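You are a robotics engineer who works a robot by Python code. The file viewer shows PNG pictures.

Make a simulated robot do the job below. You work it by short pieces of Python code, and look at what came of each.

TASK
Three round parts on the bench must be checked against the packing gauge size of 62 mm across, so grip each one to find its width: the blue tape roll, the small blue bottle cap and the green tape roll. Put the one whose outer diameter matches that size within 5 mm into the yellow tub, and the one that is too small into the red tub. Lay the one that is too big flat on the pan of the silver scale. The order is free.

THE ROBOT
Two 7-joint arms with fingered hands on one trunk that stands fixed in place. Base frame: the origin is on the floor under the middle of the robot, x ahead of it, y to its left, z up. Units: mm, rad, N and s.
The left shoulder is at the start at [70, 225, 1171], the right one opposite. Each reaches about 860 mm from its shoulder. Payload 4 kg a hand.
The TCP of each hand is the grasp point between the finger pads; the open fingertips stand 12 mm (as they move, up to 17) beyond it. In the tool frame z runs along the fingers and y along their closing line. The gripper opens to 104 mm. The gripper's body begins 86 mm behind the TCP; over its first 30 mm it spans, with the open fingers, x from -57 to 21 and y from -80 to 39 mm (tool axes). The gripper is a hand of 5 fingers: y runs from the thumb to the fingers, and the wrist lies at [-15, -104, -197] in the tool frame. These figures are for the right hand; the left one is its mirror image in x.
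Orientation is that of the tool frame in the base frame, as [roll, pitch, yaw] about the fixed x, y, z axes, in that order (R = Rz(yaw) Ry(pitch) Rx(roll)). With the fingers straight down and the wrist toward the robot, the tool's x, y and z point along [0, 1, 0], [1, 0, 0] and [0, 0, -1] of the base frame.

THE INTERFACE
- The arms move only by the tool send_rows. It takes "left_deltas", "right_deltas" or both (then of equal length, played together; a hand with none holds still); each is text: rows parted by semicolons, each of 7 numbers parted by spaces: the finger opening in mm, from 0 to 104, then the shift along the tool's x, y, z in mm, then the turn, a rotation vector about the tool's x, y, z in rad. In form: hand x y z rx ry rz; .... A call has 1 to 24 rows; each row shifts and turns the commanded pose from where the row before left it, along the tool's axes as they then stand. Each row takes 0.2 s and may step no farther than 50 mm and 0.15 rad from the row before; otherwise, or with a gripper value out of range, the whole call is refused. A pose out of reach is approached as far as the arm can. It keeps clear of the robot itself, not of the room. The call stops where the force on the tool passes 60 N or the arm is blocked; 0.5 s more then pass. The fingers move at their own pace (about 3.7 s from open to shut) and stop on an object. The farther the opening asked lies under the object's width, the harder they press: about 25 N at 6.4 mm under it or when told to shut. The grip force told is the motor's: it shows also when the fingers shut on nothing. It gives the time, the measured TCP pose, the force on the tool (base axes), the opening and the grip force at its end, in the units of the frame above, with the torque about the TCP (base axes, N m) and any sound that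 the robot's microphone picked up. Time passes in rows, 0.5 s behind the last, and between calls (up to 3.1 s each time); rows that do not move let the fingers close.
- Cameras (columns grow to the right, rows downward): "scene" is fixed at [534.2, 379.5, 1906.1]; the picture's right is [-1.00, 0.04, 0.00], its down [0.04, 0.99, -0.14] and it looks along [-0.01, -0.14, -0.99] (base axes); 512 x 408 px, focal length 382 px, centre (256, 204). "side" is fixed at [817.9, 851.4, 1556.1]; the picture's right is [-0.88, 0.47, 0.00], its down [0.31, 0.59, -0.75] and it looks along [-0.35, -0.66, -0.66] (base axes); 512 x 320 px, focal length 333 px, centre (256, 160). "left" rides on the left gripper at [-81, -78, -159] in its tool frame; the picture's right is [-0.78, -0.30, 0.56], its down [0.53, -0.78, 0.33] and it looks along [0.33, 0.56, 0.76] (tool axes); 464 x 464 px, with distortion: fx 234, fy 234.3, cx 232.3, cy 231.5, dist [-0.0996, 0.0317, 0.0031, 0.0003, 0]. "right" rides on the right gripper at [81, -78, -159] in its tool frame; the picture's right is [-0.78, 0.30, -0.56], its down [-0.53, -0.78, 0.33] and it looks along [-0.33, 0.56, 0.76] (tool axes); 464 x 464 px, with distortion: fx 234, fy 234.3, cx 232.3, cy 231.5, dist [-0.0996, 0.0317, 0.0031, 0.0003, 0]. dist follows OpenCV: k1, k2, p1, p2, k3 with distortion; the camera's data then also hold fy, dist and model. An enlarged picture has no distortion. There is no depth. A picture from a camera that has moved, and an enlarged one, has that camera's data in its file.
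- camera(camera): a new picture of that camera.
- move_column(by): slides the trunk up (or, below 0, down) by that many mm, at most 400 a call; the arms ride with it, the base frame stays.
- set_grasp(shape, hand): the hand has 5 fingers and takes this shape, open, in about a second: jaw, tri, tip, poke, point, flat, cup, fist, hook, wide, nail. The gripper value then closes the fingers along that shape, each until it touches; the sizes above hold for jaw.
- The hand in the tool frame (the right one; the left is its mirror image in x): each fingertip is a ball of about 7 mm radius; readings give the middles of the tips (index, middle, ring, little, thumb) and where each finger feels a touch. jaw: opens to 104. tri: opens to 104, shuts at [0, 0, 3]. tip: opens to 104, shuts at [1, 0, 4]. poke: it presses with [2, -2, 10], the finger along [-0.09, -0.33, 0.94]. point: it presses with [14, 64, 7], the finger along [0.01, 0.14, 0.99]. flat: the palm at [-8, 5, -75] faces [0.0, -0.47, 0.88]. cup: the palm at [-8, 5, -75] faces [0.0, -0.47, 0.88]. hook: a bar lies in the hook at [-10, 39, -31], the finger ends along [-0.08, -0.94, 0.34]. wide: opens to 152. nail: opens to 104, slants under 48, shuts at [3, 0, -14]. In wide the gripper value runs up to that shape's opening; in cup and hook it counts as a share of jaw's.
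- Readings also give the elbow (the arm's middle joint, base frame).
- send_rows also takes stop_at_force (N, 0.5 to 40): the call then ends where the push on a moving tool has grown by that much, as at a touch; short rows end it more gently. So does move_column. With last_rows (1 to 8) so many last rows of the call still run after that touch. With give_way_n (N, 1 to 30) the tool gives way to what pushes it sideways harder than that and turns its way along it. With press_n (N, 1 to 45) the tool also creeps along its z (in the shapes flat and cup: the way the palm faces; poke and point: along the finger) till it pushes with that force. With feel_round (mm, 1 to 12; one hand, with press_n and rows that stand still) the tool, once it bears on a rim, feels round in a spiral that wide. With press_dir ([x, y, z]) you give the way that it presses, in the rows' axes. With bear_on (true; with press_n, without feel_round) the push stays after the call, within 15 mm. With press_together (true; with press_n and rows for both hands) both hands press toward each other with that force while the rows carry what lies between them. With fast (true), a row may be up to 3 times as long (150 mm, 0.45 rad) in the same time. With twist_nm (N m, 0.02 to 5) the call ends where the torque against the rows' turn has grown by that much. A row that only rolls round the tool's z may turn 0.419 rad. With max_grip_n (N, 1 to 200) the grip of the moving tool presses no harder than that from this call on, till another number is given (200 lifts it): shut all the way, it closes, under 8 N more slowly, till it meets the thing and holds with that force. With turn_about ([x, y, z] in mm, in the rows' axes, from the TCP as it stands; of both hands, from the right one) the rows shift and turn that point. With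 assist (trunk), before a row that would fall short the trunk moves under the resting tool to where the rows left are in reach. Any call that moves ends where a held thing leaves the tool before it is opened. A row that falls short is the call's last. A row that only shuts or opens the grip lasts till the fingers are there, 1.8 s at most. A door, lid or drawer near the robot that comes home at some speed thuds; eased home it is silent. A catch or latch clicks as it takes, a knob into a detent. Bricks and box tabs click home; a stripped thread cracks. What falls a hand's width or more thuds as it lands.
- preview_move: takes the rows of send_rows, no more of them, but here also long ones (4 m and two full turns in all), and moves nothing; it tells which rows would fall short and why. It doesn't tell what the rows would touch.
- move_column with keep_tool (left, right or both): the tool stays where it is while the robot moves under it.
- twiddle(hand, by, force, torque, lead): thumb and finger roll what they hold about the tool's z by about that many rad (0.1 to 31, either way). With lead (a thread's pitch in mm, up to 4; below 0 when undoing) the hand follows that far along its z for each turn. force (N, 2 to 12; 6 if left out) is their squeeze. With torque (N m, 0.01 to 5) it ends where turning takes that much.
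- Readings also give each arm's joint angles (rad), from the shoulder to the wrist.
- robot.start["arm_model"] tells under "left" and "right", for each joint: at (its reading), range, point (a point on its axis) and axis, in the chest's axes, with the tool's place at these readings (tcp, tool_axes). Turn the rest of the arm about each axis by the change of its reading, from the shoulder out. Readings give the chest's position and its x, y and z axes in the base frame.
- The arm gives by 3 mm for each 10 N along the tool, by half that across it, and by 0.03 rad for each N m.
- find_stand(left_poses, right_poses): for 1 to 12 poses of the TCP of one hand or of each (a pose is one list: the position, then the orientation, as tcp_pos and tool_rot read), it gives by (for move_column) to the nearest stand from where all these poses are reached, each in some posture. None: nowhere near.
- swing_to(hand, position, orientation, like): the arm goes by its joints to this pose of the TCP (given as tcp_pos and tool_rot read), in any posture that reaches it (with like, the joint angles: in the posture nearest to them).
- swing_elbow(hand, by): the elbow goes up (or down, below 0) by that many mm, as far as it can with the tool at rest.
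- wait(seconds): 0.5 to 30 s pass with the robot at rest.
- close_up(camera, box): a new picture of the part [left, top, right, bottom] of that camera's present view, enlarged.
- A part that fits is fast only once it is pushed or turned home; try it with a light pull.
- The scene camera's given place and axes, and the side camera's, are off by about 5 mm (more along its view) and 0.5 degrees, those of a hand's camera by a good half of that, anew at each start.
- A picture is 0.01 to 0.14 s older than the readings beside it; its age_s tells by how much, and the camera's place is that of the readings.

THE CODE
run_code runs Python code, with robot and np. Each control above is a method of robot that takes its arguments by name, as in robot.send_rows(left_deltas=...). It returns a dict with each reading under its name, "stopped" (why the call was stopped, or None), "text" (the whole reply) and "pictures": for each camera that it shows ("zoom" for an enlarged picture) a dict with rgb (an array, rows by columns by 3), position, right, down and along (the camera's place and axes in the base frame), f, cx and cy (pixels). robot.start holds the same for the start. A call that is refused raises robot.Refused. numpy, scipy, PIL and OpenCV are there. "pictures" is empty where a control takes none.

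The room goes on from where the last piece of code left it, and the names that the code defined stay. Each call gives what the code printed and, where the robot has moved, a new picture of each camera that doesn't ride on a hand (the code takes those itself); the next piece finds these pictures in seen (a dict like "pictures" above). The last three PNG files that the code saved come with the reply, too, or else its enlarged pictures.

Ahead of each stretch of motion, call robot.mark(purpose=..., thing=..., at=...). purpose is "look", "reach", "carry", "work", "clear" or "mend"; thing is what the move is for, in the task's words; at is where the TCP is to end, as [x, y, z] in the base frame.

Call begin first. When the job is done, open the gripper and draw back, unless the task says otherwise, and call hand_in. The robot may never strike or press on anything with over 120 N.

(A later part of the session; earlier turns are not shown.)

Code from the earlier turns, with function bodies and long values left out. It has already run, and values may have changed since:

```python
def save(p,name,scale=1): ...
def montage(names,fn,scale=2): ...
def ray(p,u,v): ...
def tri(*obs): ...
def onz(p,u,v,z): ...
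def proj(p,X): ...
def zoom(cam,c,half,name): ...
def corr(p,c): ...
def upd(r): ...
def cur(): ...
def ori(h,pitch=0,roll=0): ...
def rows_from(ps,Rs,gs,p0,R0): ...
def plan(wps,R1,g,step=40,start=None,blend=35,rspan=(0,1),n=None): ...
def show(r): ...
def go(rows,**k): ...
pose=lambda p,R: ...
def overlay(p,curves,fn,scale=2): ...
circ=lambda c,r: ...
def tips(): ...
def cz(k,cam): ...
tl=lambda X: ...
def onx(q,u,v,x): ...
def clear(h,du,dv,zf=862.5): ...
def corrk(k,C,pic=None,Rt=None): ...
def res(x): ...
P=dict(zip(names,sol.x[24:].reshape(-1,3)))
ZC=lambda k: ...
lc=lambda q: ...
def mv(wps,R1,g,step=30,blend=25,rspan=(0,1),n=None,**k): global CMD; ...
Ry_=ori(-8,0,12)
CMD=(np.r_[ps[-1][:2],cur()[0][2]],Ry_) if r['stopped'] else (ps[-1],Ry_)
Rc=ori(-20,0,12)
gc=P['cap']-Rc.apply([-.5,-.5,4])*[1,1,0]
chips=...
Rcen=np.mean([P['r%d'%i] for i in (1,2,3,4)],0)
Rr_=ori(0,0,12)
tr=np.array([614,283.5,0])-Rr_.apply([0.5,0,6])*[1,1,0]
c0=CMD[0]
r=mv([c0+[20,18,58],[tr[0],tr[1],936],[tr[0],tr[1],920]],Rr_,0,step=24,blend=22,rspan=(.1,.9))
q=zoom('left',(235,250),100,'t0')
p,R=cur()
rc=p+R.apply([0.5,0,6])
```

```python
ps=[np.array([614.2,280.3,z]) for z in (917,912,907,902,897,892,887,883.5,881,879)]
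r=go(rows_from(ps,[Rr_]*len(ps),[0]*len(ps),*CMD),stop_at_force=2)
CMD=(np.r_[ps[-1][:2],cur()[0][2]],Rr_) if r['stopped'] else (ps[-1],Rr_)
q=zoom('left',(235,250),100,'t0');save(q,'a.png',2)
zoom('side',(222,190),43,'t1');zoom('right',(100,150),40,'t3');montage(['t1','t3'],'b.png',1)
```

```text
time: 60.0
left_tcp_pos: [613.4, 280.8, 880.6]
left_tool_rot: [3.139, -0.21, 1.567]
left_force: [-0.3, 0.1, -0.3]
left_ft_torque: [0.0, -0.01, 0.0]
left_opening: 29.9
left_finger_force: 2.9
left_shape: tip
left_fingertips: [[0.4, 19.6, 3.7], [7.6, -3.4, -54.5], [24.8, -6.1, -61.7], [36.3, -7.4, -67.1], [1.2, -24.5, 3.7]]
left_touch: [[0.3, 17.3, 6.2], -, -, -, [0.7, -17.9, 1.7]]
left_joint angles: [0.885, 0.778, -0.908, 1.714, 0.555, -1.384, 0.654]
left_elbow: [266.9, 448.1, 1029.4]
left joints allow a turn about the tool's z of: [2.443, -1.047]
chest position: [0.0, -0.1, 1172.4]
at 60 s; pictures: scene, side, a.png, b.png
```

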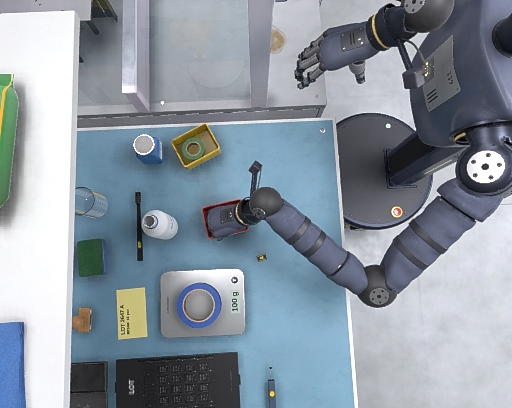

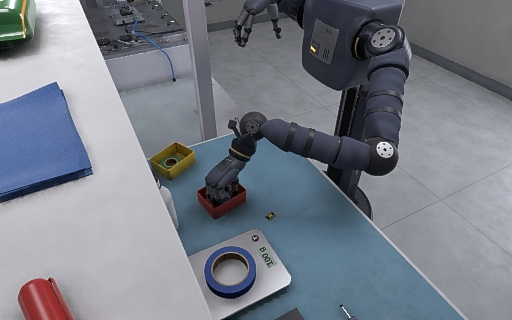

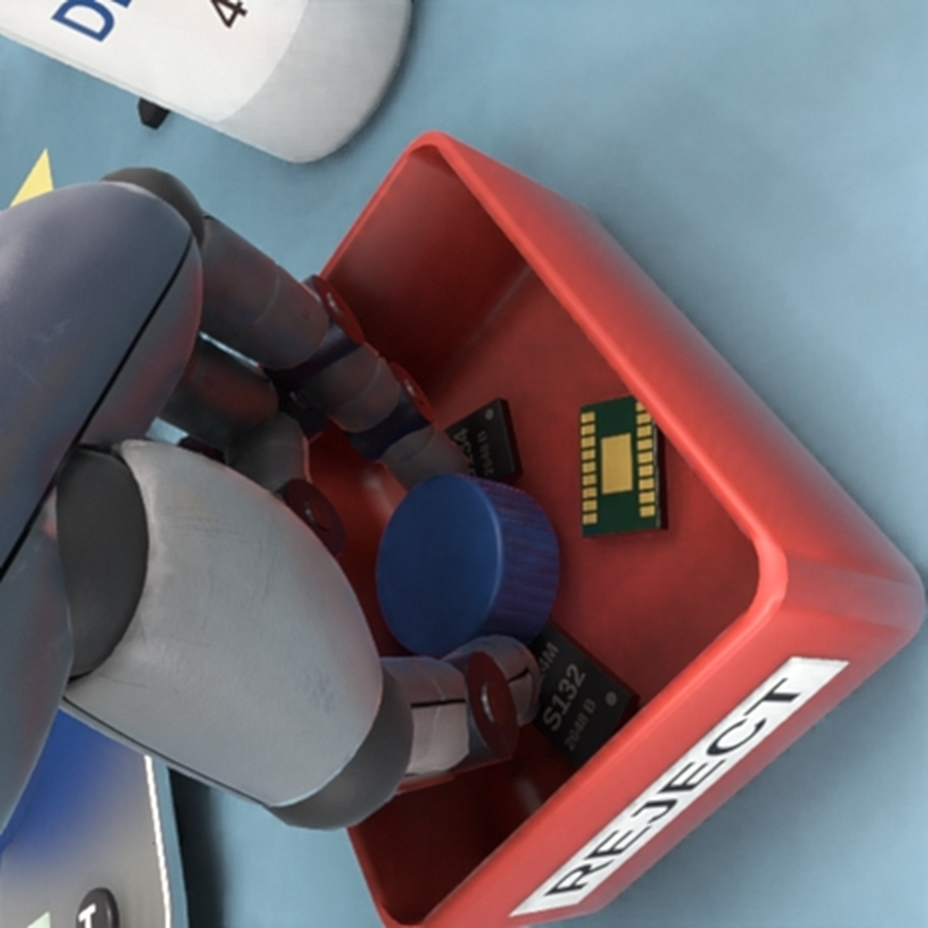

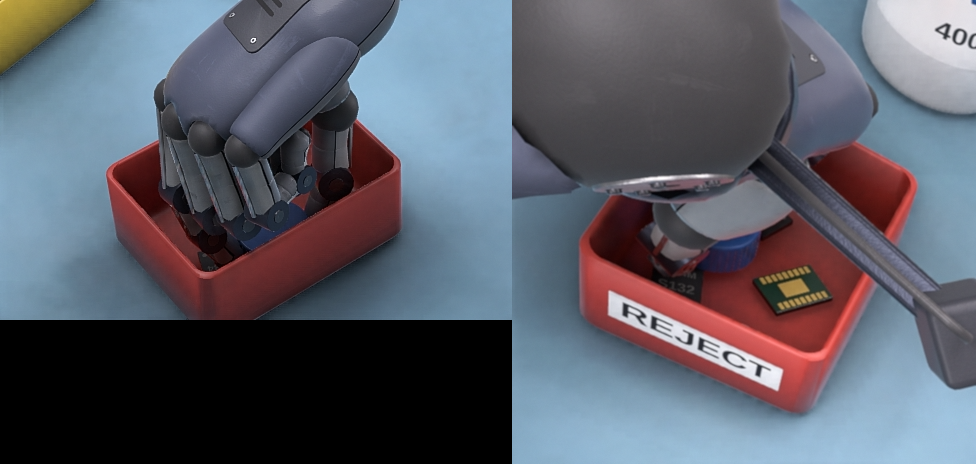

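```python
c0=CMD[0]
robot.mark(purpose='clear',thing='small blue bottle cap',at=[470,400,1020])
r=go('42 0 0 0 0 0 0')
assert r['left_opening']>37
r=mv([c0+[0,0,85],[470,400,1020]],ori(0,0,12),lambda t:42 if t<.25 else 104,step=26,blend=35)
zoom('scene',(225,219),43,'t1');zoom('scene',(196,147),43,'t2');zoom('scene',(203,303),55,'t3');montage(['t1','t2','t3'],'a.png',1)
zoom('right',(100,150),40,'t1');zoom('right',(193,182),40,'t2');zoom('side',(238,272),75,'t3');montage(['t1','t2','t3'],'b.png',1)
```

```text
time: 61.5
left_tcp_pos: [613.3, 280.6, 880.3]
left_tool_rot: [3.139, -0.21, 1.567]
left_force: [-0.2, -0.3, 0.4]
left_mean force: [-0.26, -0.03, 1.05]
left_ft_torque: [-0.01, -0.01, -0.02]
left_opening: 45.0
left_finger_force: 0.0
left_shape: tip
left_fingertips: [[0.0, 29.8, 3.4], [8.0, -4.3, -48.4], [24.7, -6.2, -56.1], [37.1, -7.6, -63.7], [0.0, -28.9, 2.8]]
left_touch: [[-3.1, 32.7, 12.1], -, -, -, -]
left_joint angles: [0.885, 0.778, -0.909, 1.714, 0.553, -1.384, 0.656]
left_elbow: [266.9, 448.1, 1029.4]
left joints allow a turn about the tool's z of: [2.443, -1.047]
chest position: [0.0, -0.1, 1172.4]
time: 64.6
left_tcp_pos: [469.1, 401.6, 1019.8]
left_tool_rot: [3.139, -0.21, 1.567]
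left_force: [0.7, 0.5, -0.9]
left_ft_torque: [0.01, -0.01, 0.0]
left_opening: 101.9
left_finger_force: 0.2
left_shape: tip
left_fingertips: [[-0.3, 58.1, 2.1], [8.0, -4.3, -48.4], [25.4, -6.9, -55.3], [36.3, -7.8, -61.9], [-0.8, -60.7, 2.2]]
left_joint angles: [0.803, 1.456, -0.606, 2.178, 1.072, -1.377, 0.607]
left_elbow: [117.2, 553.0, 1151.8]
left joints allow a turn about the tool's z of: [3.491, -0.873]
chest position: [0.1, -0.0, 1172.0]
at 65 s; pictures: scene, side, a.png, b.png
```

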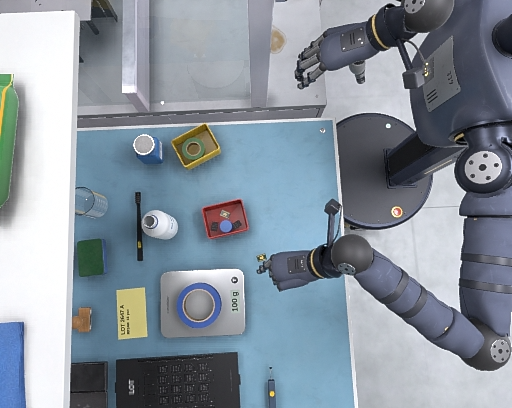

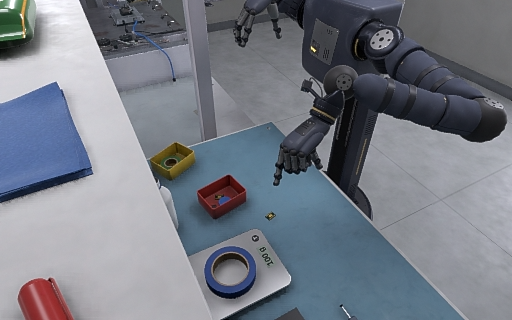

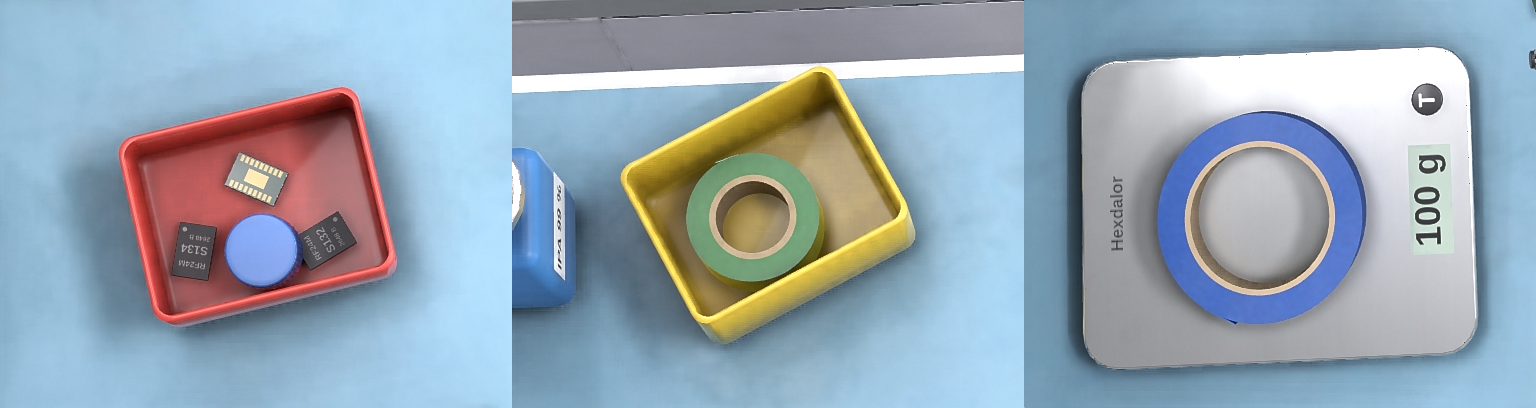

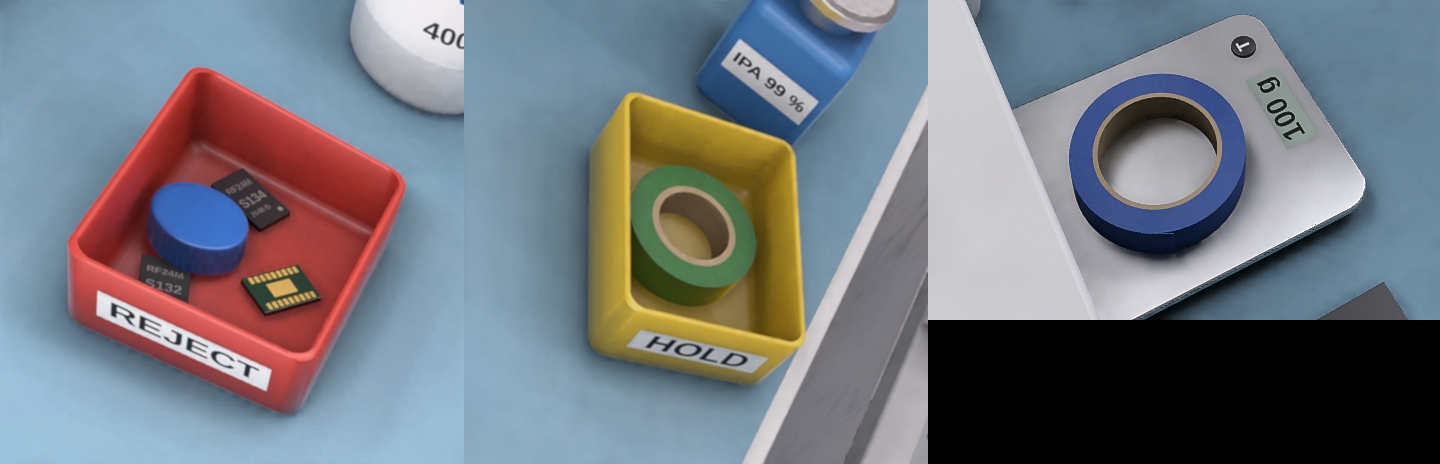

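Request:
hand_in()

```text
Handed in.
```

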